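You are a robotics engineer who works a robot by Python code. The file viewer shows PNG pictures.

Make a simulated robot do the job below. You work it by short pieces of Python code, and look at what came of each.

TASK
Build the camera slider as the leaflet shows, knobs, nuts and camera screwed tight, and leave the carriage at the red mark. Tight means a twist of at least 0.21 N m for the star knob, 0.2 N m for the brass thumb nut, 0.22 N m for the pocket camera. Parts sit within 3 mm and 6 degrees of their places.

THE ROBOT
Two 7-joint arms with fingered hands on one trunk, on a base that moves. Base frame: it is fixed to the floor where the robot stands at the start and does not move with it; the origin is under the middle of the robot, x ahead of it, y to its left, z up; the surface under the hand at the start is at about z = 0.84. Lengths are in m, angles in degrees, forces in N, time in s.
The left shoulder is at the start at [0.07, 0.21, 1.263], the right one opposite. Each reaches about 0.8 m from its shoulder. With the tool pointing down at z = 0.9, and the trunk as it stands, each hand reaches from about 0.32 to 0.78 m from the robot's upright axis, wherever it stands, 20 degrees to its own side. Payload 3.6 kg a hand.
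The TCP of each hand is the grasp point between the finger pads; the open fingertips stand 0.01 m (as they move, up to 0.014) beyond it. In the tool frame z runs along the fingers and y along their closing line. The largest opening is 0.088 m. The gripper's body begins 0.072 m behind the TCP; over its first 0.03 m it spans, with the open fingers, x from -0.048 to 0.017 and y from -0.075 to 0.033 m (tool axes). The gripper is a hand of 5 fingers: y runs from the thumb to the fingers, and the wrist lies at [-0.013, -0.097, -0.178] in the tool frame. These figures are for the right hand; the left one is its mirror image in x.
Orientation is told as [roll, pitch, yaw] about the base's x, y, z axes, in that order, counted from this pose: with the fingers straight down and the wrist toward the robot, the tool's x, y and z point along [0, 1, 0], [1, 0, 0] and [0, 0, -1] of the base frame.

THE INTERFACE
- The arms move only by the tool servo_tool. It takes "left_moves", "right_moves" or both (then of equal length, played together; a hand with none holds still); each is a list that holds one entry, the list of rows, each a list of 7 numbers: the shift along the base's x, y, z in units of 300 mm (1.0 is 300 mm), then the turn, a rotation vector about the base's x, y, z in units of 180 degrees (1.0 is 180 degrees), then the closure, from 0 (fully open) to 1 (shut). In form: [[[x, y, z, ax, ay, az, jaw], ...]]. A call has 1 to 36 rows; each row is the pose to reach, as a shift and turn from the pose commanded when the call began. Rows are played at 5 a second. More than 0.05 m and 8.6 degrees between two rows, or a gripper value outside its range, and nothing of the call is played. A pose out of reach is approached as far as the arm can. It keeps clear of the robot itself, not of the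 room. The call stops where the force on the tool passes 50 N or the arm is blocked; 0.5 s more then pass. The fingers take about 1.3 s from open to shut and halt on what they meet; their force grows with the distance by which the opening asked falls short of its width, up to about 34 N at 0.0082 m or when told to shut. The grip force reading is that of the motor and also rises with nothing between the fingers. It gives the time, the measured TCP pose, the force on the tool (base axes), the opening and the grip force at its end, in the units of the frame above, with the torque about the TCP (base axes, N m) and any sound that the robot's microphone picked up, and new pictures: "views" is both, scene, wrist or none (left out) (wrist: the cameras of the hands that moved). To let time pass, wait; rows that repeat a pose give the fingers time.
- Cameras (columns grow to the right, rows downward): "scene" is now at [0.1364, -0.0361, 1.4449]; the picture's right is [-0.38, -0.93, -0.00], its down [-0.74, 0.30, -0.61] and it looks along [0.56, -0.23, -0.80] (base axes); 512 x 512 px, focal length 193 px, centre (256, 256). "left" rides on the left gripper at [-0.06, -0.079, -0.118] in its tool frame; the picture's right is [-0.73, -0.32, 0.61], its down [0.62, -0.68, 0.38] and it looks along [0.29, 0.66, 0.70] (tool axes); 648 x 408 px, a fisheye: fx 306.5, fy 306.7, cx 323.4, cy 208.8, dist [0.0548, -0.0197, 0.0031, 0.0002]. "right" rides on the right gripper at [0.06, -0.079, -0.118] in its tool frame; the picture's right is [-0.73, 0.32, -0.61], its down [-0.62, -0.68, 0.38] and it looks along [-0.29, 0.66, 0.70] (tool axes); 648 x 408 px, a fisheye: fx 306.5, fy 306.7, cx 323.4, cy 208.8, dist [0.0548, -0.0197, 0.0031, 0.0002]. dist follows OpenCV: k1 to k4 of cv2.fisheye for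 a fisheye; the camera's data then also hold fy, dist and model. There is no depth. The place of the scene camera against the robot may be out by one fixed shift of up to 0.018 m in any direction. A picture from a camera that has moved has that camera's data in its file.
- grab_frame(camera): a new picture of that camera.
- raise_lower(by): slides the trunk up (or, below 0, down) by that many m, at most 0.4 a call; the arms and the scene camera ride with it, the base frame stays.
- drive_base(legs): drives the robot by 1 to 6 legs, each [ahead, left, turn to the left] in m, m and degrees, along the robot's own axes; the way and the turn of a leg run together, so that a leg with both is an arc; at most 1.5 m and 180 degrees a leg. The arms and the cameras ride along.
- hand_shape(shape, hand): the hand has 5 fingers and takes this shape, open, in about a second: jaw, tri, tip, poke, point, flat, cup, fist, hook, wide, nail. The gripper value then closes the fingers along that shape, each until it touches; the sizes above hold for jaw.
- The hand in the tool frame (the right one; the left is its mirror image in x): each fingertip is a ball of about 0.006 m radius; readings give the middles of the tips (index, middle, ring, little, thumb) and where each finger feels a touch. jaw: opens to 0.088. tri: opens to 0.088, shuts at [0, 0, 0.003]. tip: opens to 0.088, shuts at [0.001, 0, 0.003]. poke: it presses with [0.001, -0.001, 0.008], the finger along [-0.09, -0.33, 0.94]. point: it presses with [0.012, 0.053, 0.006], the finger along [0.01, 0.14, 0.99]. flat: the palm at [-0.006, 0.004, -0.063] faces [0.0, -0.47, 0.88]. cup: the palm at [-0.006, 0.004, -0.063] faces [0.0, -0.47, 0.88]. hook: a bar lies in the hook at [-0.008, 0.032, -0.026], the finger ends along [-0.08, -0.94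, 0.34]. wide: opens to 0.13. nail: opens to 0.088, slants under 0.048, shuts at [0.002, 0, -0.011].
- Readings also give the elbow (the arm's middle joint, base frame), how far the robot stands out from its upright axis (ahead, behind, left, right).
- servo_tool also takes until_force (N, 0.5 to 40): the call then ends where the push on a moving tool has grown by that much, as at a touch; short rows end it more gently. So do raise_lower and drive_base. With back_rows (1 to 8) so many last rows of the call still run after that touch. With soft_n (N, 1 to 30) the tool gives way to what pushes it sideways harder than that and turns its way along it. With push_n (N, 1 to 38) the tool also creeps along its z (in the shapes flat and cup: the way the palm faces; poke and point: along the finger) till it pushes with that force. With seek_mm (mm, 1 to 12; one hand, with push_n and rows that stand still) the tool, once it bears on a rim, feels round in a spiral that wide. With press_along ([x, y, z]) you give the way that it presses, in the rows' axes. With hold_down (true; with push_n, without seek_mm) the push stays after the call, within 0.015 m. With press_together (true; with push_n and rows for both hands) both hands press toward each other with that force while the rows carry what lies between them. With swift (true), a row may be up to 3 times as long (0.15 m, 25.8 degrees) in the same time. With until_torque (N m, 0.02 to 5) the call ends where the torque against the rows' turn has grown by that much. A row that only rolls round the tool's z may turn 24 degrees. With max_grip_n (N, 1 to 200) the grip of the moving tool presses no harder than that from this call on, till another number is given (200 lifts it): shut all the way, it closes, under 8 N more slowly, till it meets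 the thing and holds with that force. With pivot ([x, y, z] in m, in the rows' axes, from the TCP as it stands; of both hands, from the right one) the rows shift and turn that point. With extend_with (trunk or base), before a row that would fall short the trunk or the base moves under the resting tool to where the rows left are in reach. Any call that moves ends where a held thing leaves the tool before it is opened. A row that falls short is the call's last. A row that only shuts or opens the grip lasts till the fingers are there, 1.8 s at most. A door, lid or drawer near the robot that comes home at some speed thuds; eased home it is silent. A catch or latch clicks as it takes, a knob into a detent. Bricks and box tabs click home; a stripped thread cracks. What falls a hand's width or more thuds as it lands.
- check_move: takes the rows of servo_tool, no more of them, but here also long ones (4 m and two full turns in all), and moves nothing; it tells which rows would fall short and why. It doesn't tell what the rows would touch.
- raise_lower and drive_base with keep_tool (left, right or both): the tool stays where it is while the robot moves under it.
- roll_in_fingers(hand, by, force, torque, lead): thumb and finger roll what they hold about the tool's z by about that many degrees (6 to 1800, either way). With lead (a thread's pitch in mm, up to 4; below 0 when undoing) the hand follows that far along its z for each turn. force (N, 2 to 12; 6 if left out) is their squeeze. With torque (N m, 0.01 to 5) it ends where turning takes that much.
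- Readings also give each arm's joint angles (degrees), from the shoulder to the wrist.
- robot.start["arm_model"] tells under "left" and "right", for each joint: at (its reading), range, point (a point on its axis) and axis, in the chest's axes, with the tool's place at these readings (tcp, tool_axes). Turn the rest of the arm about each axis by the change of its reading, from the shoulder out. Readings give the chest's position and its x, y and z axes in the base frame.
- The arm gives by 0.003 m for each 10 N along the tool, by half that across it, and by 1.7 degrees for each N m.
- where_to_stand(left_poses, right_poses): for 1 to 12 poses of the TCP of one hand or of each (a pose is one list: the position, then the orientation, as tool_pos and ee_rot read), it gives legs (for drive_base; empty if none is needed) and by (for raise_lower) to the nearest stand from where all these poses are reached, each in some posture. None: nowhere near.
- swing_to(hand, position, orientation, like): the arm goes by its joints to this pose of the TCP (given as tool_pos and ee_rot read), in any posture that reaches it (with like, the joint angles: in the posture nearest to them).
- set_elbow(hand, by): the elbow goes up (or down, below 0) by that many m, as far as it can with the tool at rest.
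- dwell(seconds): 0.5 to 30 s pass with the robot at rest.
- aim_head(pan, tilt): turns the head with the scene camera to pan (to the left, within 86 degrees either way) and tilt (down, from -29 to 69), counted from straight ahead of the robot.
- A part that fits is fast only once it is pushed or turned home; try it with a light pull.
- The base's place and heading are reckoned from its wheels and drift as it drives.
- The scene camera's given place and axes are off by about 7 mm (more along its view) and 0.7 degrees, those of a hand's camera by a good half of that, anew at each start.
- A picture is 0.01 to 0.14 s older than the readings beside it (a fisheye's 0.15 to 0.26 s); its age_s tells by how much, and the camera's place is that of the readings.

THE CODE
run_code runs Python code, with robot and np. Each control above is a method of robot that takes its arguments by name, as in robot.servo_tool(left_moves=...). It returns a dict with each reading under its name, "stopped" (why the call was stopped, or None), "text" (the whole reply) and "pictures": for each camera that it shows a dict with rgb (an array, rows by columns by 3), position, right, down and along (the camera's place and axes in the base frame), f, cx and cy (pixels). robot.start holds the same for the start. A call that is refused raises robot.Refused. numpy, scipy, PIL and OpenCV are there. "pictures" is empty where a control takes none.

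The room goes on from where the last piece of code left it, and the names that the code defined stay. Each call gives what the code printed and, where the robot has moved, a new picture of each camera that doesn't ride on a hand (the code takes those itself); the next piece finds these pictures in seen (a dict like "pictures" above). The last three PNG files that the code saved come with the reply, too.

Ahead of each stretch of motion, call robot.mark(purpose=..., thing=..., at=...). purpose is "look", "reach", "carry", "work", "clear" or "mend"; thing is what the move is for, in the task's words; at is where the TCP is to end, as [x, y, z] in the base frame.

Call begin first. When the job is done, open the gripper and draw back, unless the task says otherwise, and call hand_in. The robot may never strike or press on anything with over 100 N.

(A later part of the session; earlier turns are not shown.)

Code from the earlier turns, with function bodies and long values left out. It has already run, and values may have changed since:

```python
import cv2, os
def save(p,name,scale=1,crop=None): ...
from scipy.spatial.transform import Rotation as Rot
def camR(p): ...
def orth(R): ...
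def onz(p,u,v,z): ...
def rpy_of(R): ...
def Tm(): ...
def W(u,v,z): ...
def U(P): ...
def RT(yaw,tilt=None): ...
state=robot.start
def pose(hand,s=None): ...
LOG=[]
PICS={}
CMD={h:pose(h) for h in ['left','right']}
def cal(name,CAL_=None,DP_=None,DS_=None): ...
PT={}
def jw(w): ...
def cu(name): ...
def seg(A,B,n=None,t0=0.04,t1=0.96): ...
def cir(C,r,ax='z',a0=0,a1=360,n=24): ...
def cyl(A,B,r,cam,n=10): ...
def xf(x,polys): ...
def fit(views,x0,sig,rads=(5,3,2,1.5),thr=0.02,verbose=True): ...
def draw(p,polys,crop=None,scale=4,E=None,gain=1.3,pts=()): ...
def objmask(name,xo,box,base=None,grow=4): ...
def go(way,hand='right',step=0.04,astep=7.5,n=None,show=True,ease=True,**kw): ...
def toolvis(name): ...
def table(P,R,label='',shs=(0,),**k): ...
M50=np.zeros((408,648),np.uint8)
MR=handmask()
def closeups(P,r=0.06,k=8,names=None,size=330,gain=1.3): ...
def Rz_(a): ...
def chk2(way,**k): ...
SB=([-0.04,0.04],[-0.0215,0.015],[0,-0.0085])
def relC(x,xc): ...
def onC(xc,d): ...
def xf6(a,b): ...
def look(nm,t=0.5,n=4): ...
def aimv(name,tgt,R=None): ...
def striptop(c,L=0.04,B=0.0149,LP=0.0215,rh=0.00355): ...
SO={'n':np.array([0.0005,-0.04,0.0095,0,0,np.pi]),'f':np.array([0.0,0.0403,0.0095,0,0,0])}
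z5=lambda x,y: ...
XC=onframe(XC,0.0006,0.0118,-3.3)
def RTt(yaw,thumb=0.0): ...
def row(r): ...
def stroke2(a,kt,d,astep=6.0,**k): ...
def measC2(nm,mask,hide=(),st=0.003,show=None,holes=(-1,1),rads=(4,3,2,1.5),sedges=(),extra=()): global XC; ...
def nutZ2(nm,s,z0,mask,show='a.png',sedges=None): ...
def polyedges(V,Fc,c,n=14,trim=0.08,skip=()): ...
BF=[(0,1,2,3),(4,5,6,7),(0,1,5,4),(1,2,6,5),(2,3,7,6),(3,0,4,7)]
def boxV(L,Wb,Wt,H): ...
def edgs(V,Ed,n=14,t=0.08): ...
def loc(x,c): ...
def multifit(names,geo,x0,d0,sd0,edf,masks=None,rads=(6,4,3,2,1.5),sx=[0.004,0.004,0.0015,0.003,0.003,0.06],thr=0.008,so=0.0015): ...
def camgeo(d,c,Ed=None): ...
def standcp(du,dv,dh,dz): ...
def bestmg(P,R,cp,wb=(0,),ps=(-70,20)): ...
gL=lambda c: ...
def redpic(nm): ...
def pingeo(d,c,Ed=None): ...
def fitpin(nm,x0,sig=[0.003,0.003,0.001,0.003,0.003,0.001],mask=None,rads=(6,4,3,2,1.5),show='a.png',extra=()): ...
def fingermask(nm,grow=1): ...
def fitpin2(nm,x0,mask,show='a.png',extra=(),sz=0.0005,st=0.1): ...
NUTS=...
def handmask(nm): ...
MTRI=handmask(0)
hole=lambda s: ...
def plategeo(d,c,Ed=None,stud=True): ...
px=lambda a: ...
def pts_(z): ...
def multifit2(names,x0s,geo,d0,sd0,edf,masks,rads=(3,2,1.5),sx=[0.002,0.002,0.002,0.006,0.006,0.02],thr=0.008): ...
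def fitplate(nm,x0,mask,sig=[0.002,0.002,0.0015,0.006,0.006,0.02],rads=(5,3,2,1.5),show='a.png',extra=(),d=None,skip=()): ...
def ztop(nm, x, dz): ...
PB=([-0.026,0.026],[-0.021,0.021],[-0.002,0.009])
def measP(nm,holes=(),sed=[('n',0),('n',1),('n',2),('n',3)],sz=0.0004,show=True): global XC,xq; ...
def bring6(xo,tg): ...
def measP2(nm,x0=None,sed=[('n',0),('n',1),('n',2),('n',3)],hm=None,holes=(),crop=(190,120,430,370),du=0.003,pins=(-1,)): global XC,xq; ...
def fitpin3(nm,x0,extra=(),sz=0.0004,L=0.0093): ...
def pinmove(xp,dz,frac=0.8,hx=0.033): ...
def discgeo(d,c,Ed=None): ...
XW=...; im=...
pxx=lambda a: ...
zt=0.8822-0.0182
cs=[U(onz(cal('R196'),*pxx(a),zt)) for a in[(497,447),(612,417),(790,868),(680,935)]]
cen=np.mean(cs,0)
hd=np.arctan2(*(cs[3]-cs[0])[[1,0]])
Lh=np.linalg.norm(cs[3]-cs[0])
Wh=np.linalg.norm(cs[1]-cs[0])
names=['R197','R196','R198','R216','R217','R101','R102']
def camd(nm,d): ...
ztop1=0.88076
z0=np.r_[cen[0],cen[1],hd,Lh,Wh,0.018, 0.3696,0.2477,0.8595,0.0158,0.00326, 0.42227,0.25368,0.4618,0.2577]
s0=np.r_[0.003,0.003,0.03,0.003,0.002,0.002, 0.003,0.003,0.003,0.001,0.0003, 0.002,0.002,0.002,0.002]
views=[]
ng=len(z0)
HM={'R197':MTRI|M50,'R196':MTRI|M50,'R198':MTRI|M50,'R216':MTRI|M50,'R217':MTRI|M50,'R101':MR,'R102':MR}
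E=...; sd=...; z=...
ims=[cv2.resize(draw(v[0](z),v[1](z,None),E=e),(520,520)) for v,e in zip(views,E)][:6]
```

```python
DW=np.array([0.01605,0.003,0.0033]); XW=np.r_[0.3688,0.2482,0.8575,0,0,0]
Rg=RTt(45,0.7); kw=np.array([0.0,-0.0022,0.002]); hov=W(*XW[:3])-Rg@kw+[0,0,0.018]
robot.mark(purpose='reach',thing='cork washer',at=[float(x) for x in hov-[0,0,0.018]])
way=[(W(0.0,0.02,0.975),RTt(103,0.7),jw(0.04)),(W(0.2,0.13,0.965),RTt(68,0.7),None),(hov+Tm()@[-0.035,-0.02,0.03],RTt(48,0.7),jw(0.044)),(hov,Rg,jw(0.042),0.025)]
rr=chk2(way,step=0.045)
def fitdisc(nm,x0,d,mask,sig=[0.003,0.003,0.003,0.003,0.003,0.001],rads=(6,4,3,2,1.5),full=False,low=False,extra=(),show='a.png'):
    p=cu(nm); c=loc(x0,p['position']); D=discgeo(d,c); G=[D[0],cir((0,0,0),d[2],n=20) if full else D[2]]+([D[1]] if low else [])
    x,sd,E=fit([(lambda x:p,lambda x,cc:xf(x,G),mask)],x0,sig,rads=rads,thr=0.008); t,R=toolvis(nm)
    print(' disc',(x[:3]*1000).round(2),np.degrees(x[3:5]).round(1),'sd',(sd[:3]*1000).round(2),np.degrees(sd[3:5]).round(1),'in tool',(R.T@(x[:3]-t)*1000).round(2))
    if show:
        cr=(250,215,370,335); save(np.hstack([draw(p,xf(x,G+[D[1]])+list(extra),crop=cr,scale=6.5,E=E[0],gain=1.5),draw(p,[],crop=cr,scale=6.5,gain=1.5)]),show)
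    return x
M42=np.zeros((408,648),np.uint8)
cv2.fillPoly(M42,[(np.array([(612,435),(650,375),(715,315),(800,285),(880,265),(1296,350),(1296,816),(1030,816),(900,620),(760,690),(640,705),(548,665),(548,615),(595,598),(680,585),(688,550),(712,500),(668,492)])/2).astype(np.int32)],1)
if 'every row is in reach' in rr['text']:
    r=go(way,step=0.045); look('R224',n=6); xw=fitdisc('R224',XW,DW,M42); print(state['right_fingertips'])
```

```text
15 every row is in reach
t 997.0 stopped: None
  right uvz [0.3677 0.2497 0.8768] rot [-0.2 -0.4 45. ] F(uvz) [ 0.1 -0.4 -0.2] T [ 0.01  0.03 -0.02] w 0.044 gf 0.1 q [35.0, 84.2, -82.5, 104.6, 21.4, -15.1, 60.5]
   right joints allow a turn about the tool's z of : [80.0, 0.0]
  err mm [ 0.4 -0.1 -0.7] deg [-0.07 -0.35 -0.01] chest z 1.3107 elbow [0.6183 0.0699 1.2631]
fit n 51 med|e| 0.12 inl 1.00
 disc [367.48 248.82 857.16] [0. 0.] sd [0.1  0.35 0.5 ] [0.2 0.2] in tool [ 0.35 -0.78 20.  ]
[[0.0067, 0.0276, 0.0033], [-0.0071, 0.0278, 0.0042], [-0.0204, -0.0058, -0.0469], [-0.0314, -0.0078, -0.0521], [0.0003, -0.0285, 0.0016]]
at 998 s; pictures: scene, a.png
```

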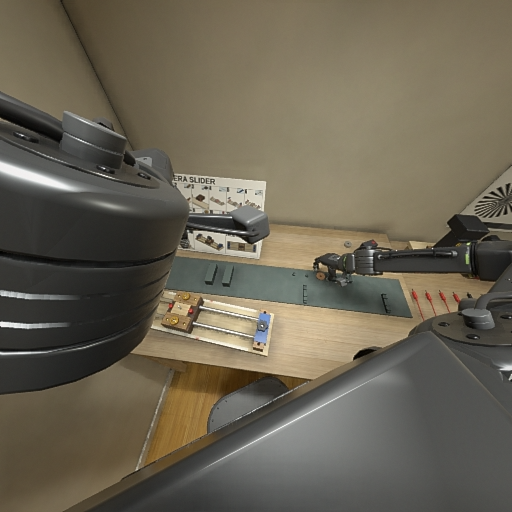

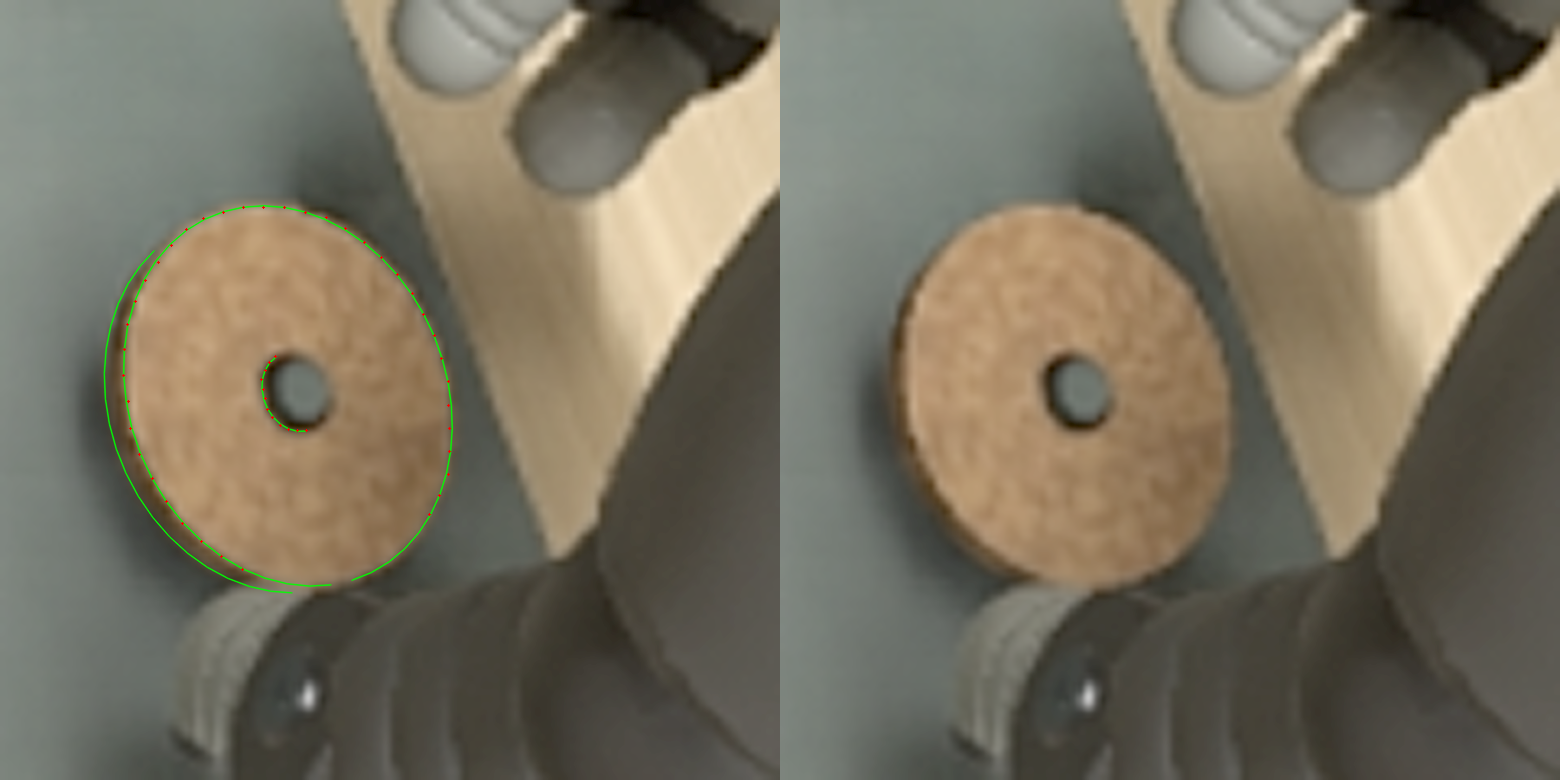

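```python
Rg=RTt(45,1.5); Ru=Tm().T@Rg; kw=np.array([0.0,-0.0024,0.0019])
pc,Rc=aimv('R224',xw[:3]-Ru@kw,Rg)
r=go([(pc+[0,0,0.008],Rc,None,0.012),(pc,Rc,jw(0.039),0.008)],show=False)
look('R225',n=6); xw=fitdisc('R225',xw,DW,M42); print(state['right_fingertips'],state['right_mean force'],state['right_joint angles'],rpy_of(Tm()@toolvis('R225')[1]))
```

```text
fit n 49 med|e| 0.13 inl 0.96
 disc [368.97 248.95 856.67] [-0.   0.1] sd [0.12 0.39 0.48] [0.2 0.2] in tool [-0.76 -2.61  2.45]
[[0.0066, 0.0264, 0.0027], [-0.0065, 0.0269, 0.0032], [-0.0204, -0.0058, -0.0469], [-0.0314, -0.0078, -0.0521], [-0.0007, -0.026, 0.0024]] [0.0, -0.13, 0.27] [29.5, 81.7, -78.8, 101.6, 10.0, -13.6, 71.1] [ 0.3576 -1.6879 19.8801]
at 999 s; pictures: scene, a.png
```

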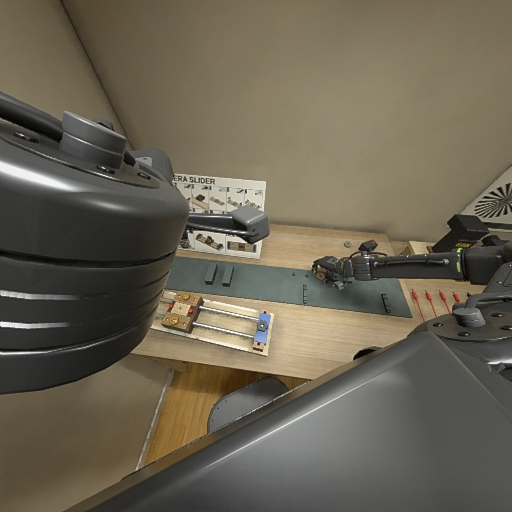

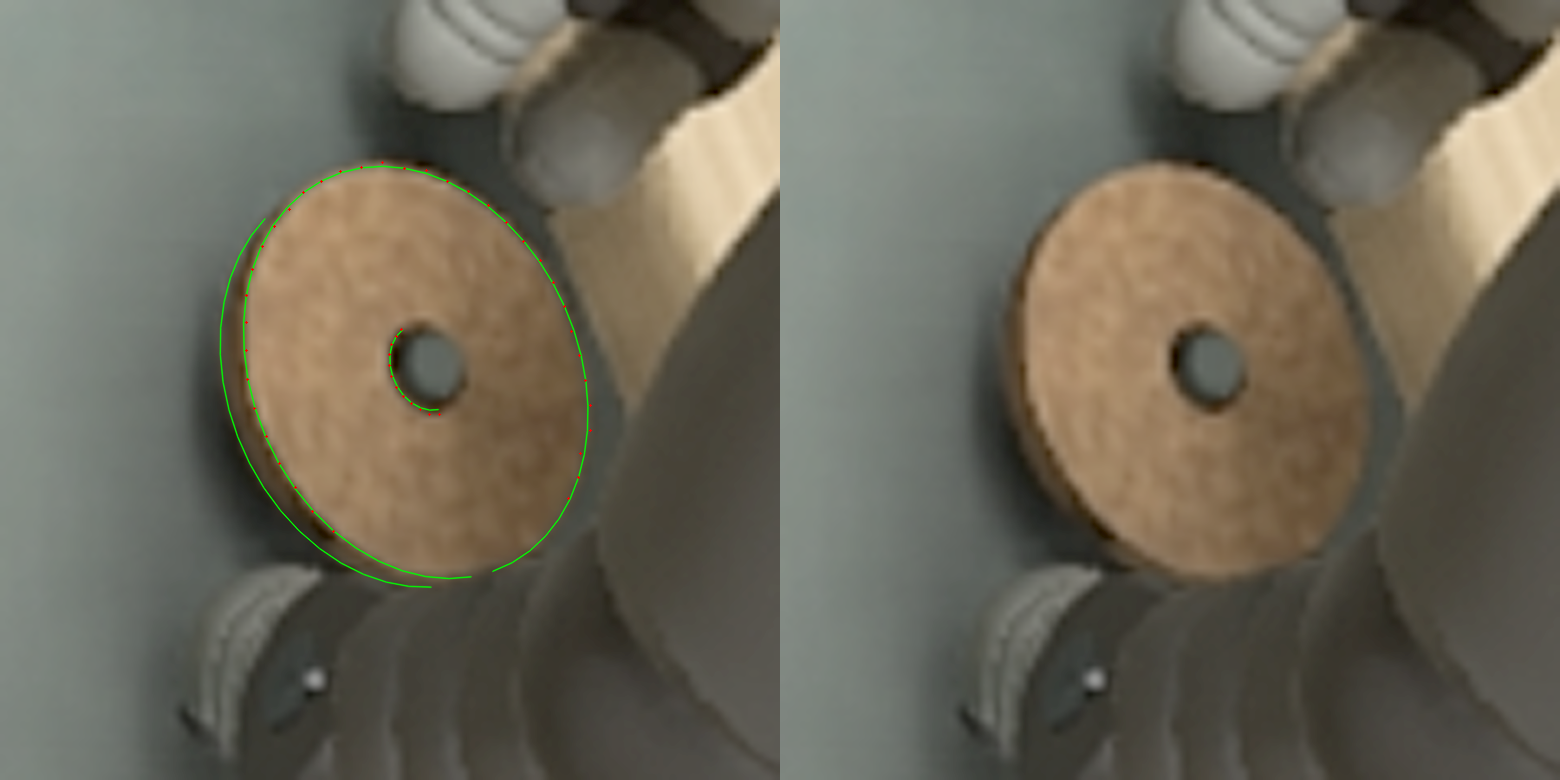

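```python
p,R=CMD['right']; p1=p+R@np.array([-0.0006,0,0.0008])
r=go([(p1,R,None),(p1,R,1.0)],max_grip_n=4,show=False,ease=False)
look('R226',n=6); print(state['right_grip_width'],state['right_finger_force'],state.get('right_touch'),state['right_mean force'],state['right_fingertips'])
M32=M42.copy(); cv2.fillPoly(M32,[(np.array([(610,440),(615,482),(645,490),(668,515),(700,510),(720,440)])/2).astype(np.int32)],1); cv2.fillPoly(M32,[(np.array([(560,600),(600,580),(685,572),(690,620),(560,660)])/2).astype(np.int32)],1)
xw=fitdisc('R226',xw,DW,M32,sig=[0.002,0.002,0.0007,0.03,0.03,0.001])
```

```text
0.0239 3.5 [[0.0053, 0.0123, 0.0032], [-0.0064, 0.0132, 0.0029], None, None, [-0.0012, -0.0158, 0.0033]] [0.0, 0.18, 0.24] [[0.0063, 0.0177, 0.0036], [-0.0069, 0.0174, 0.0027], [-0.0209, -0.0057, -0.0513], [-0.0298, -0.0061, -0.0548], [0.0004, -0.0215, 0.0031]]
fit n 35 med|e| 0.18 inl 1.00
 disc [369.03 249.89 856.87] [0.5 0. ] sd [0.13 0.47 0.56] [0.6 1. ] in tool [-0.35 -2.48  2.13]
at 1001 s; pictures: scene, a.png
```

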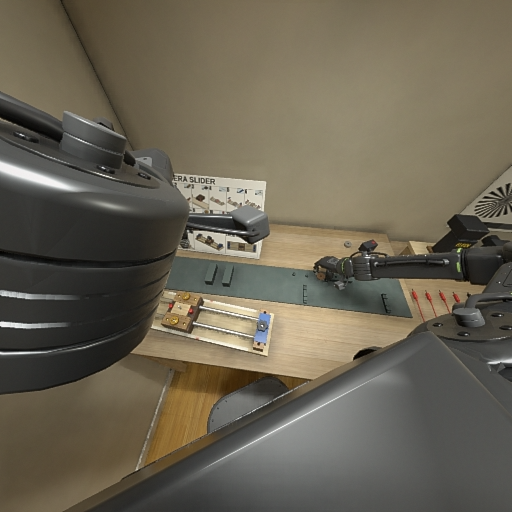

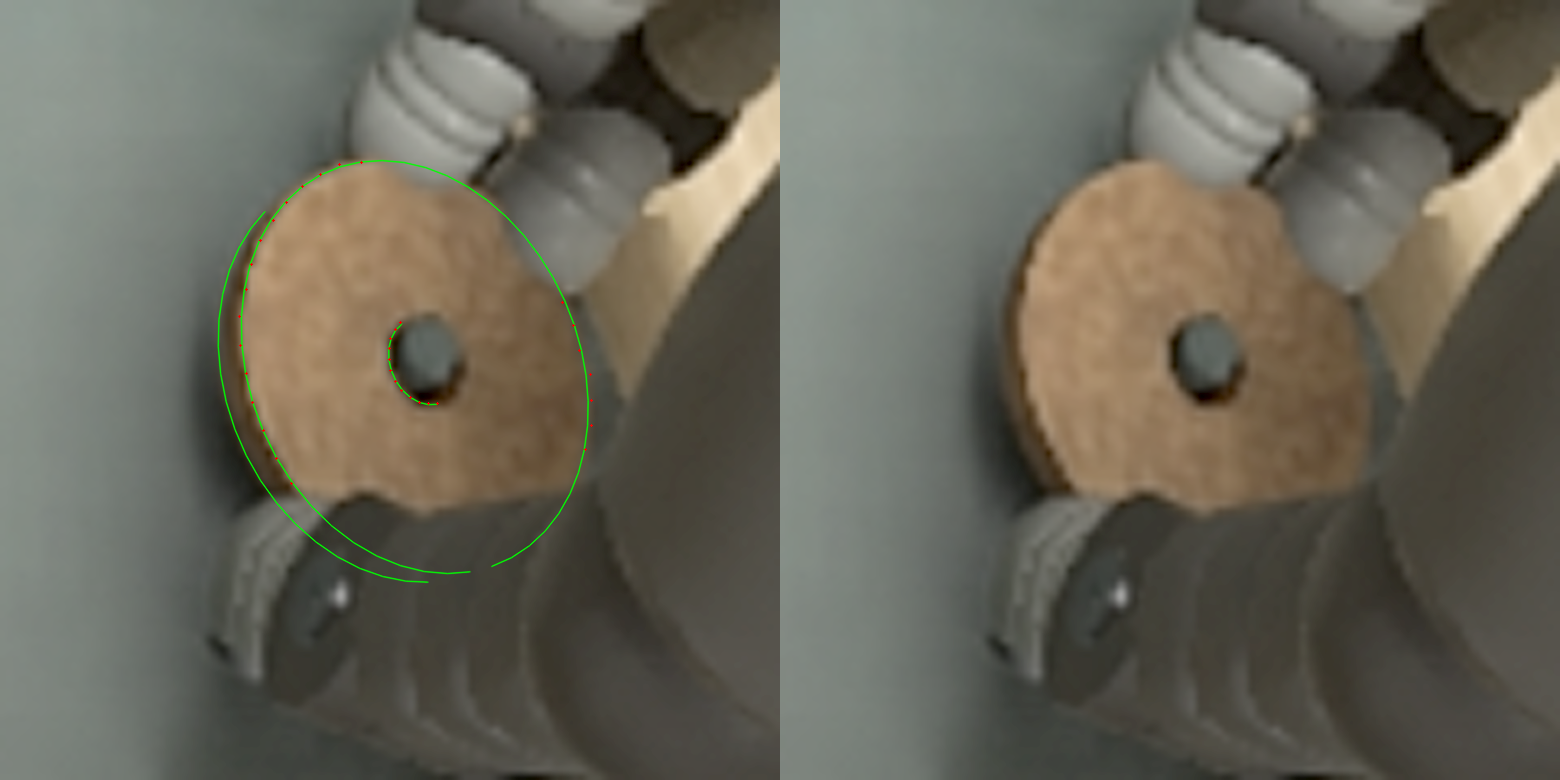

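```python
p,R=CMD['right']
robot.mark(purpose='carry',thing='cork washer',at=[float(x) for x in W(*onC(XC,[-0.001,0,0.022]))])
r=go([(p+[0,0,0.012],R,None,0.003)],until_force=4)
look('R227',n=6); print(state['right_grip_width'],state['right_finger_force'],state.get('right_touch'))
t,R=toolvis('R227'); xw=fitdisc('R227',np.r_[t+R@np.array([-0.0004,-0.0025,0.0021]),0,0,0],DW,M32,sig=[0.002,0.002,0.0007,0.06,0.06,0.001],full=True,rads=(4,3,2,1.5))
```

```text
t 1002.2 stopped: None
  right uvz [0.3671 0.2508 0.8717] rot [ 0.2 -1.6 44.6] F(uvz) [ 0.3 -0.7 -0.7] T [-0.01  0.    0.01] w 0.024 gf 4.2 q [31.2, 83.4, -79.7, 103.5, 13.3, -14.0, 68.5]
   right_touch : [[0.0046, 0.0118, 0.0033], [-0.0058, 0.0125, 0.0024], None, None, [-0.0015, -0.0157, 0.0029]]
   right joints allow a turn about the tool's z of : [80.0, 0.0]
  err mm [ 0.9 -0.3  1. ] deg [-0.19 -0.06 -0.34] chest z 1.3107 elbow [0.6138 0.0684 1.2592]
0.024 3.1 [[0.0049, 0.012, 0.0027], [-0.0063, 0.0135, 0.0032], None, None, [-0.0005, -0.016, 0.0027]]
fit n 43 med|e| 0.14 inl 1.00
 disc [368.97 249.35 868.71] [0.3 1. ] sd [0.12 0.48 0.57] [0.6 1.1] in tool [-0.51 -2.49  1.86]
at 1003 s; pictures: scene, a.png
```

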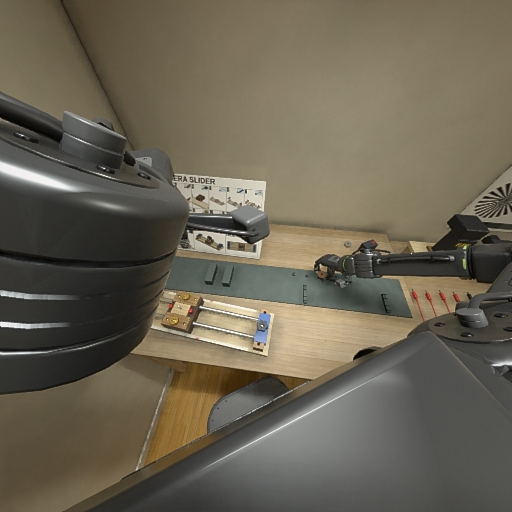

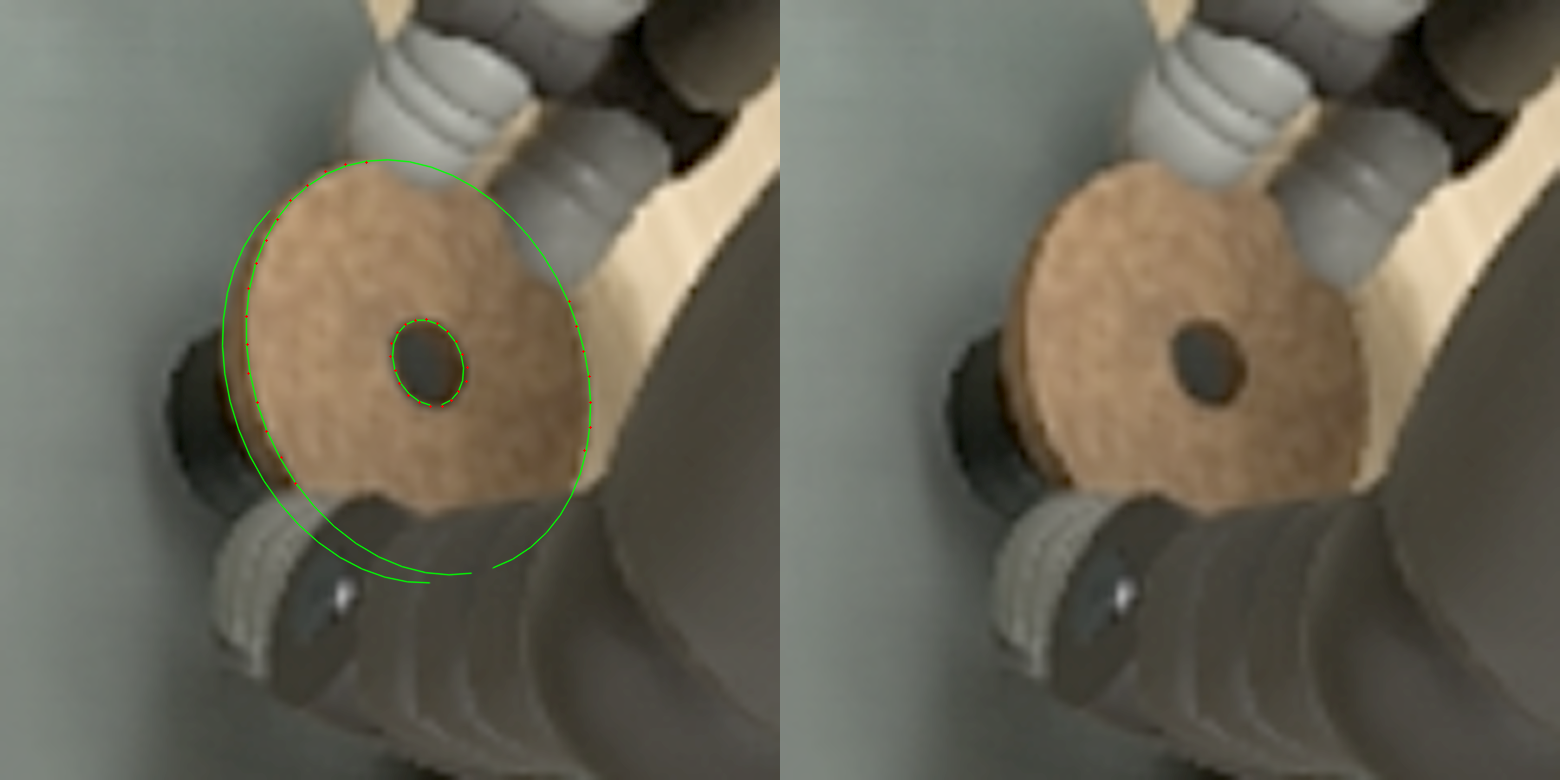

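```python
t,R=toolvis('R227'); kw=R.T@(xw[:3]-t); p,Rc=CMD['right']
ST=np.array([-0.0009,0.0005])
Rn=Rz_(132-45)@Rc; tgp=onC(XC,[ST[0],ST[1],0.039]); pt=W(*tgp)-Rn@kw
way=[(p+Tm()@[-0.025,-0.02,0.05],Rz_(6)@Rc,None),(W(0.15,0.1,0.965),Rz_(45)@Rc,None),(pt+Tm()@[0.02,0.008,0.022],Rn,None),(pt,Rn,None,0.012)]
rr=chk2(way,step=0.04)
MCK=np.zeros((408,648),np.uint8)
cv2.fillPoly(MCK,[(np.array([(598,470),(612,430),(650,375),(715,315),(800,285),(880,265),(1296,350),(1296,816),(1030,816),(900,620),(760,690),(640,690),(558,640),(560,585),(590,575),(680,572),(680,520),(650,505),(620,490)])/2).astype(np.int32)],1)
def measS(nm,hide,hm,sed=[('n',0),('n',2),('n',3),('f',3)],crop=(160,130,420,408),show='b.png'):
    """carriage with strips, nuts and pins on"""
    global XC
    p=cu(nm); M=hm
    for xo,box in hide: M=objmask(nm,xo,box,M,2)
    Mn=M
    for xo,box in NUTS()+[(xf6(XC,np.r_[s*0.033,0,0,0,0,0]),([-0.006,0.006],[-0.006,0.006],[0,0.0185])) for s in(-1,1)]: M=objmask(nm,xo,box,M,1)
    M2=objmask(nm,xf6(XC,np.r_[0,0,0.002,0,0,0]),PB,M,1)
    for k in'nf': M2=objmask(nm,xf6(XC,SO[k]),SB,M2,1)
    a=0.045;b=0.055;h=0.0357; c0=loc(XC,p['position'])
    G0=[seg((-a,-0.02,0),(-a,0.02,0),14),seg((a,-b,0),(a,b,0),30)]+([seg((a,-b,-h),(a,b,-h),30),seg((a,-b,0),(a,-b,-h),12)] if c0[0]>0.06 else [])
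    if c0[1]<-0.07: G0+=[seg((-a,-b,-h),(a,-b,-h),30)]
    if c0[1]>0.07: G0+=[seg((-a,b,-h),(a,b,-h),30)]
    st_=striptop(0); G1=[]
    for k in'nf': G1+=xf(SO[k],[st_[4],st_[6]]+[st_[i] for kk,i in sed if kk==k])
    G2=[cir((0,s*0.04,0.0215),0.0032,n=16) for s in(-1,1)]
    x,sd,E2=fit([(lambda x:p,lambda x,c:xf(x,G0),M2),(lambda x:p,lambda x,c:xf(x,G1),M),(lambda x:p,lambda x,c:xf(x,G2),Mn)],XC,[0.004]*3+[0.005,0.005,0.02],rads=(7,5,3,2,1.5),thr=0.006); XC=x
    print(' car',(XC[:3]*1000).round(2),np.degrees(XC[3:]).round(2),'sd',(sd[:3]*1000).round(2))
    if show: save(draw(p,xf(XC,G0+G1+G2),E=[np.concatenate(a) for a in zip(*E2)],crop=crop,scale=3.8,gain=1.6),show)
def studg(nm): return xf(XC,cyl((ST[0],ST[1],0.012),(ST[0],ST[1],0.031),0.0025,loc(XC,cu(nm)['position']),4)+[cir((ST[0],ST[1],0.0313),0.0019)])
def measW(nm,d=None,k=None,hm=None,low=False):
    global xw
    d=DW if d is None else d; k=kw if k is None else k; hm=MCK if hm is None else hm
    t,R=toolvis(nm); x0=np.r_[t+R@k,0,0,0]
    measS(nm,[(x0,([-d[0],d[0]],[-d[0],d[0]],[0,-d[1]]))],hm)
    xw=fitdisc(nm,x0,d,hm,sig=[0.002,0.002,0.0003,0.05,0.05,0.001],full=True,rads=(4,3,2,1.5),extra=studg(nm),low=low)
    print(' rel',relC(xw,XC).round(2),'bottom',relC(xf6(xw,np.r_[0,0,-d[1],0,0,0]),XC)[:3].round(2),'stud',ST*1000)
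if 'every row is in reach' in rr['text']:
    r=go(way,step=0.04); look('R228',n=8); measW('R228')
```

```text
17 every row is in reach
t 1007.3 stopped: None
  right uvz [-0.0722 -0.0028  0.9386] rot [  0.2  -1.9 131.7] F(uvz) [ 0.8 -0.2  0.3] T [-0.01 -0.03 -0.02] w 0.0231 gf 3.8 q [64.1, 15.9, -91.1, 84.6, 88.3, -46.3, -37.0]
   right_touch : [[0.0047, 0.012, 0.0031], [-0.0061, 0.013, 0.0028], None, None, [-0.0006, -0.0159, 0.0036]]
   right joints allow a turn about the tool's z of : [80.0, -70.0]
  err mm [-0.9 -1.9  0.9] deg [-0.15  0.04 -0.24] chest z 1.3092 elbow [0.2819 0.1255 1.1768]
fit n 190 med|e| 0.16 inl 0.92
 car [-67.46   0.56 897.67] [ 0.56  0.06 -1.06] sd [0.06 0.05 0.15]
fit n 37 med|e| 0.18 inl 1.00
 disc [-69.16  -1.2  936.42] [-0.1  0.9] sd [0.26 0.1  0.29] [1.4 0.6] in tool [-0.79 -2.65  1.79]
 rel [-1.71 -1.42 38.76 -0.63  0.81  1.06] bottom [-1.76 -1.45 35.76] stud [-0.9  0.5]
at 1008 s; pictures: scene, b.png, a.png
```

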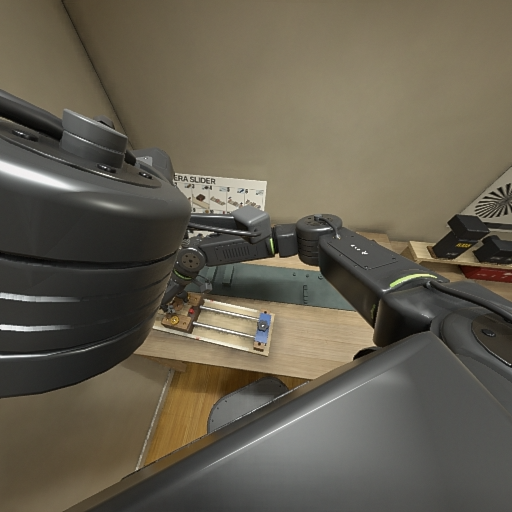

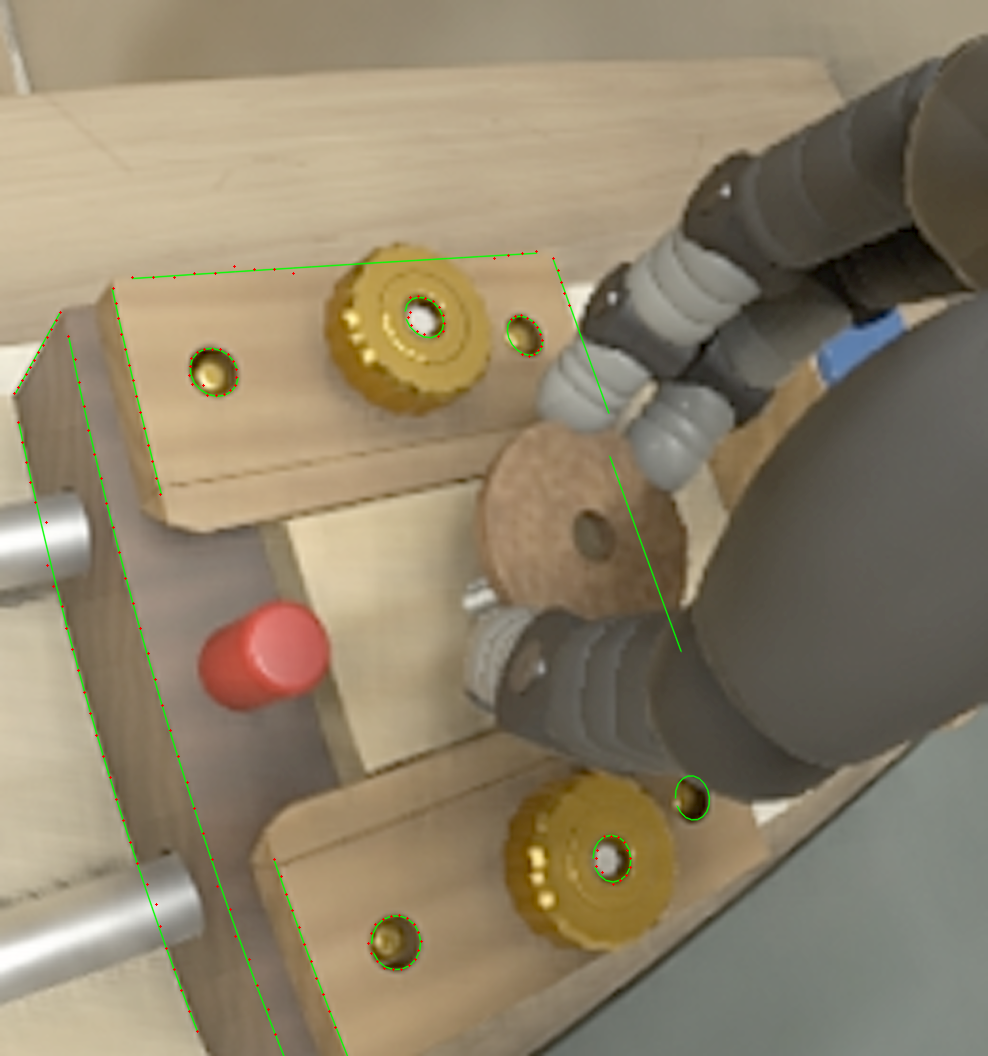

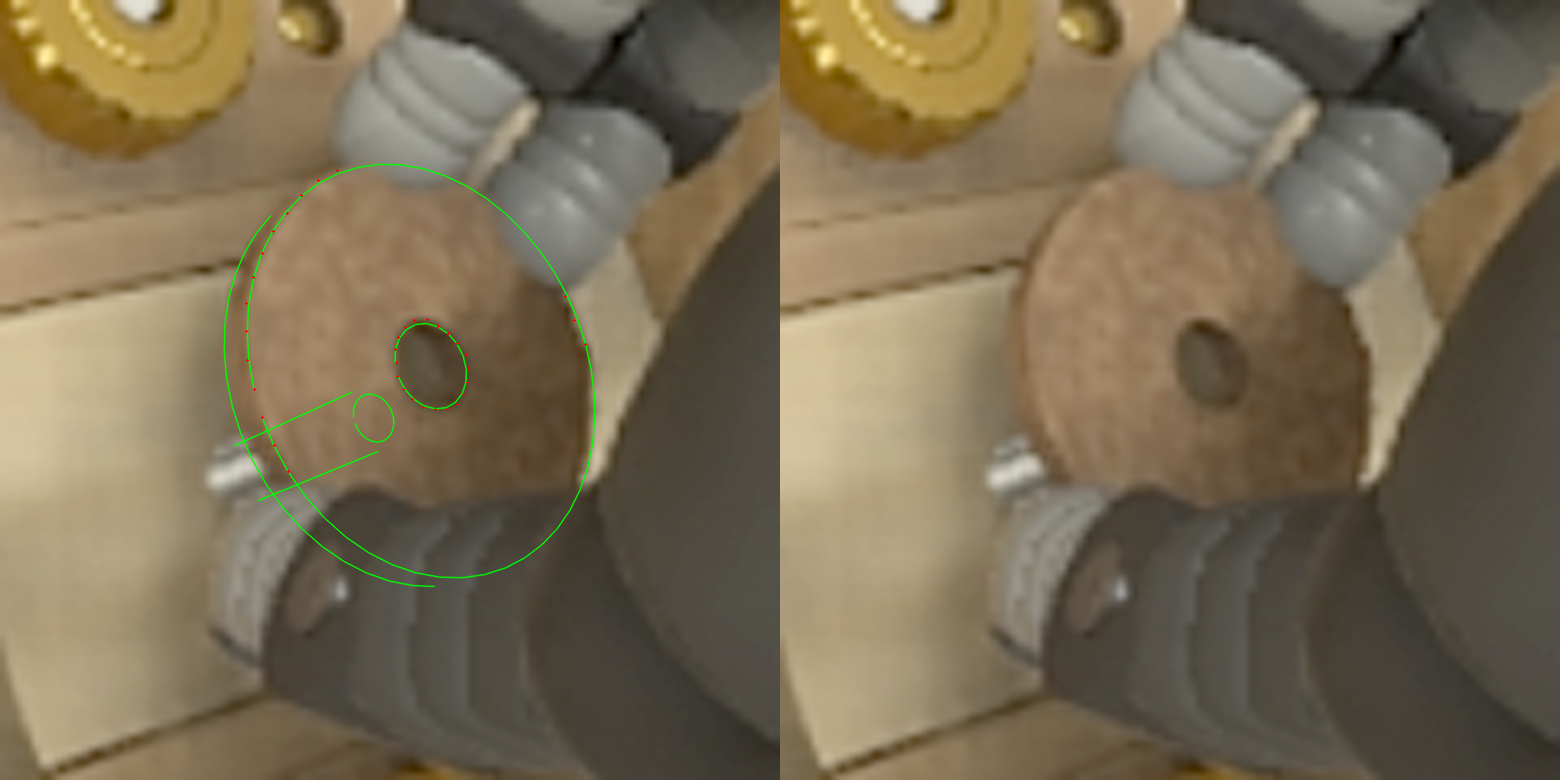

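```python
p,R=CMD['right']
r=go([(p+Tm()@[0.0008,0.0018,-0.0028],R,None)],show=False)
look('R229',n=8); measW('R229')
```

```text
fit n 189 med|e| 0.15 inl 0.92
 car [-68.76   1.16 897.11] [ 0.61  0.01 -1.12] sd [0.07 0.05 0.15]
fit n 34 med|e| 0.16 inl 1.00
 disc [-69.81   1.68 933.05] [0.3 1.1] sd [0.26 0.09 0.29] [1.4 0.7] in tool [-0.82 -2.52  1.8 ]
 rel [-1.06  0.88 35.93 -0.3   1.08  1.11] bottom [-1.12  0.87 32.94] stud [-0.9  0.5]
at 1009 s; pictures: scene, b.png, a.png
```

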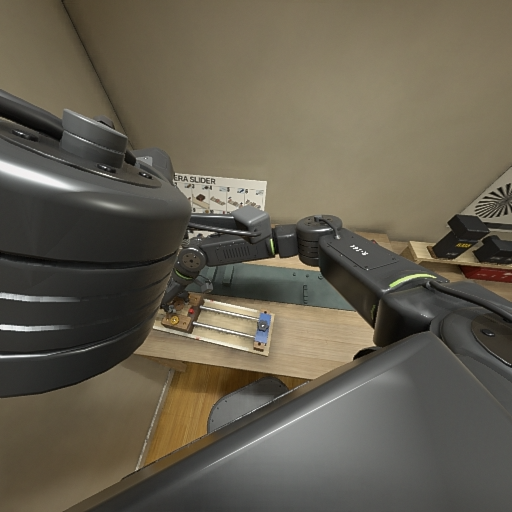

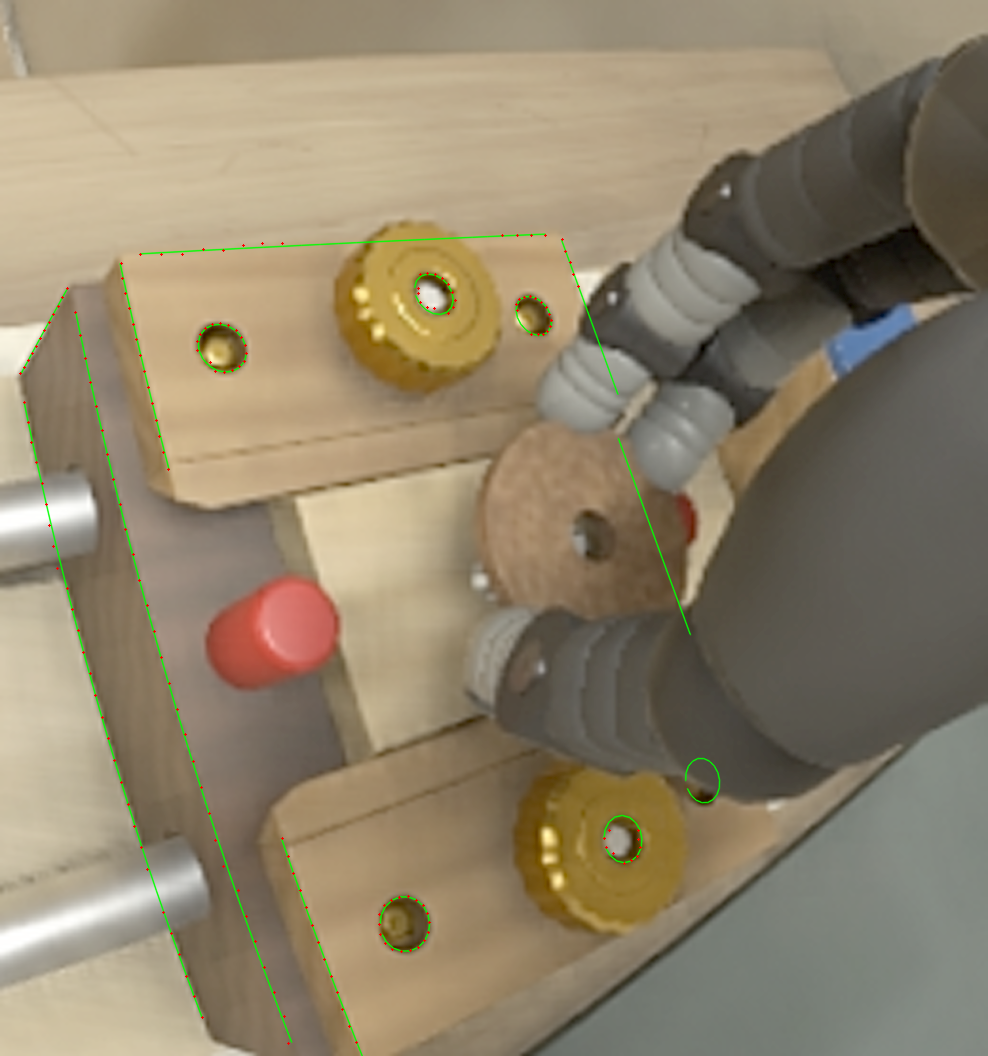

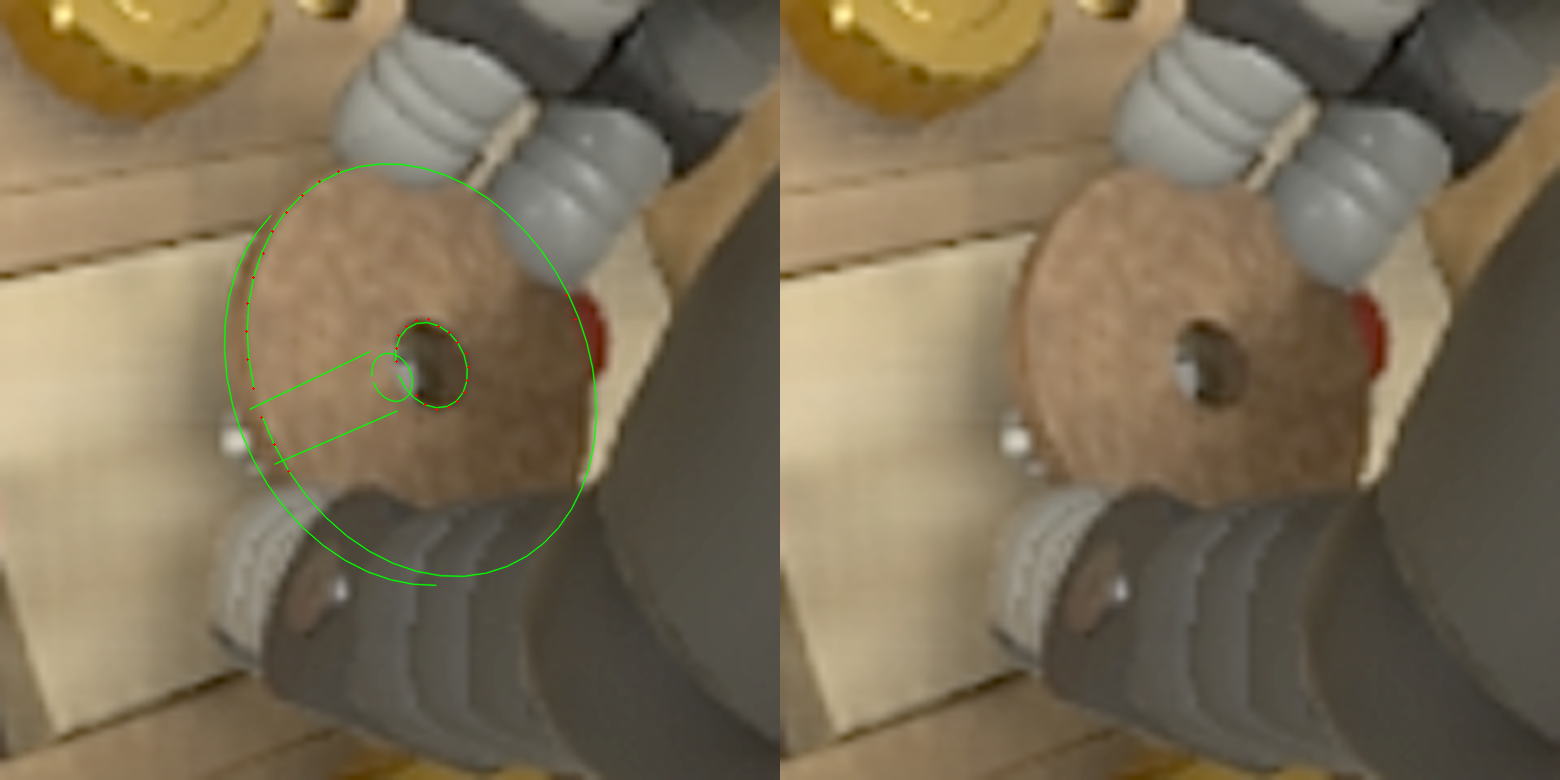

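```python
p,R=CMD['right']; p1=p+Tm()@[0.0001,-0.0004,0]
r=go([(p1-[0,0,0.005],R,None,0.0012),(p1-[0,0,0.016],R,None,0.0025)],until_force=2.2)
look('R230',n=8); measW('R230'); print(state['right_mean force'],state.get('right_touch'))
```

```text
t 1011.5 stopped: None
  right uvz [-0.0692  0.0013  0.9183] rot [  0.2  -1.9 131.7] F(uvz) [-0.9 -0.1  0.1] T [ 0.   -0.03  0.  ] w 0.0231 gf 4.2 q [63.2, 15.5, -92.6, 82.1, 89.6, -44.4, -39.7]
   right_touch : [[0.0051, 0.0118, 0.0034], [-0.0062, 0.0121, 0.0031], None, None, [-0.0007, -0.0166, 0.0029]]
   right joints allow a turn about the tool's z of : [90.0, -60.0]
  err mm [ 1.1  0.8 -0.6] deg [-0.15  0.04 -0.24] chest z 1.3086 elbow [0.2798 0.1209 1.1716]
fit n 174 med|e| 0.17 inl 0.91
 car [-66.98   0.04 896.52] [ 0.65  0.05 -1.27] sd [0.06 0.06 0.14]
fit n 33 med|e| 0.25 inl 0.70
 disc [-67.94   0.51 916.37] [-0.6  0.7] sd [0.27 0.12 0.29] [1.3 0.6] in tool [-0.62 -2.38  1.88]
 rel [-1.    0.68 19.84 -1.21  0.61  1.27] bottom [-1.03  0.61 16.84] stud [-0.9  0.5]
[0.26, 0.2, -0.38] [[0.0052, 0.0121, 0.0035], [-0.0053, 0.0128, 0.0022], None, None, [-0.0014, -0.0159, 0.0032]]
at 1012 s; pictures: scene, b.png, a.png
```

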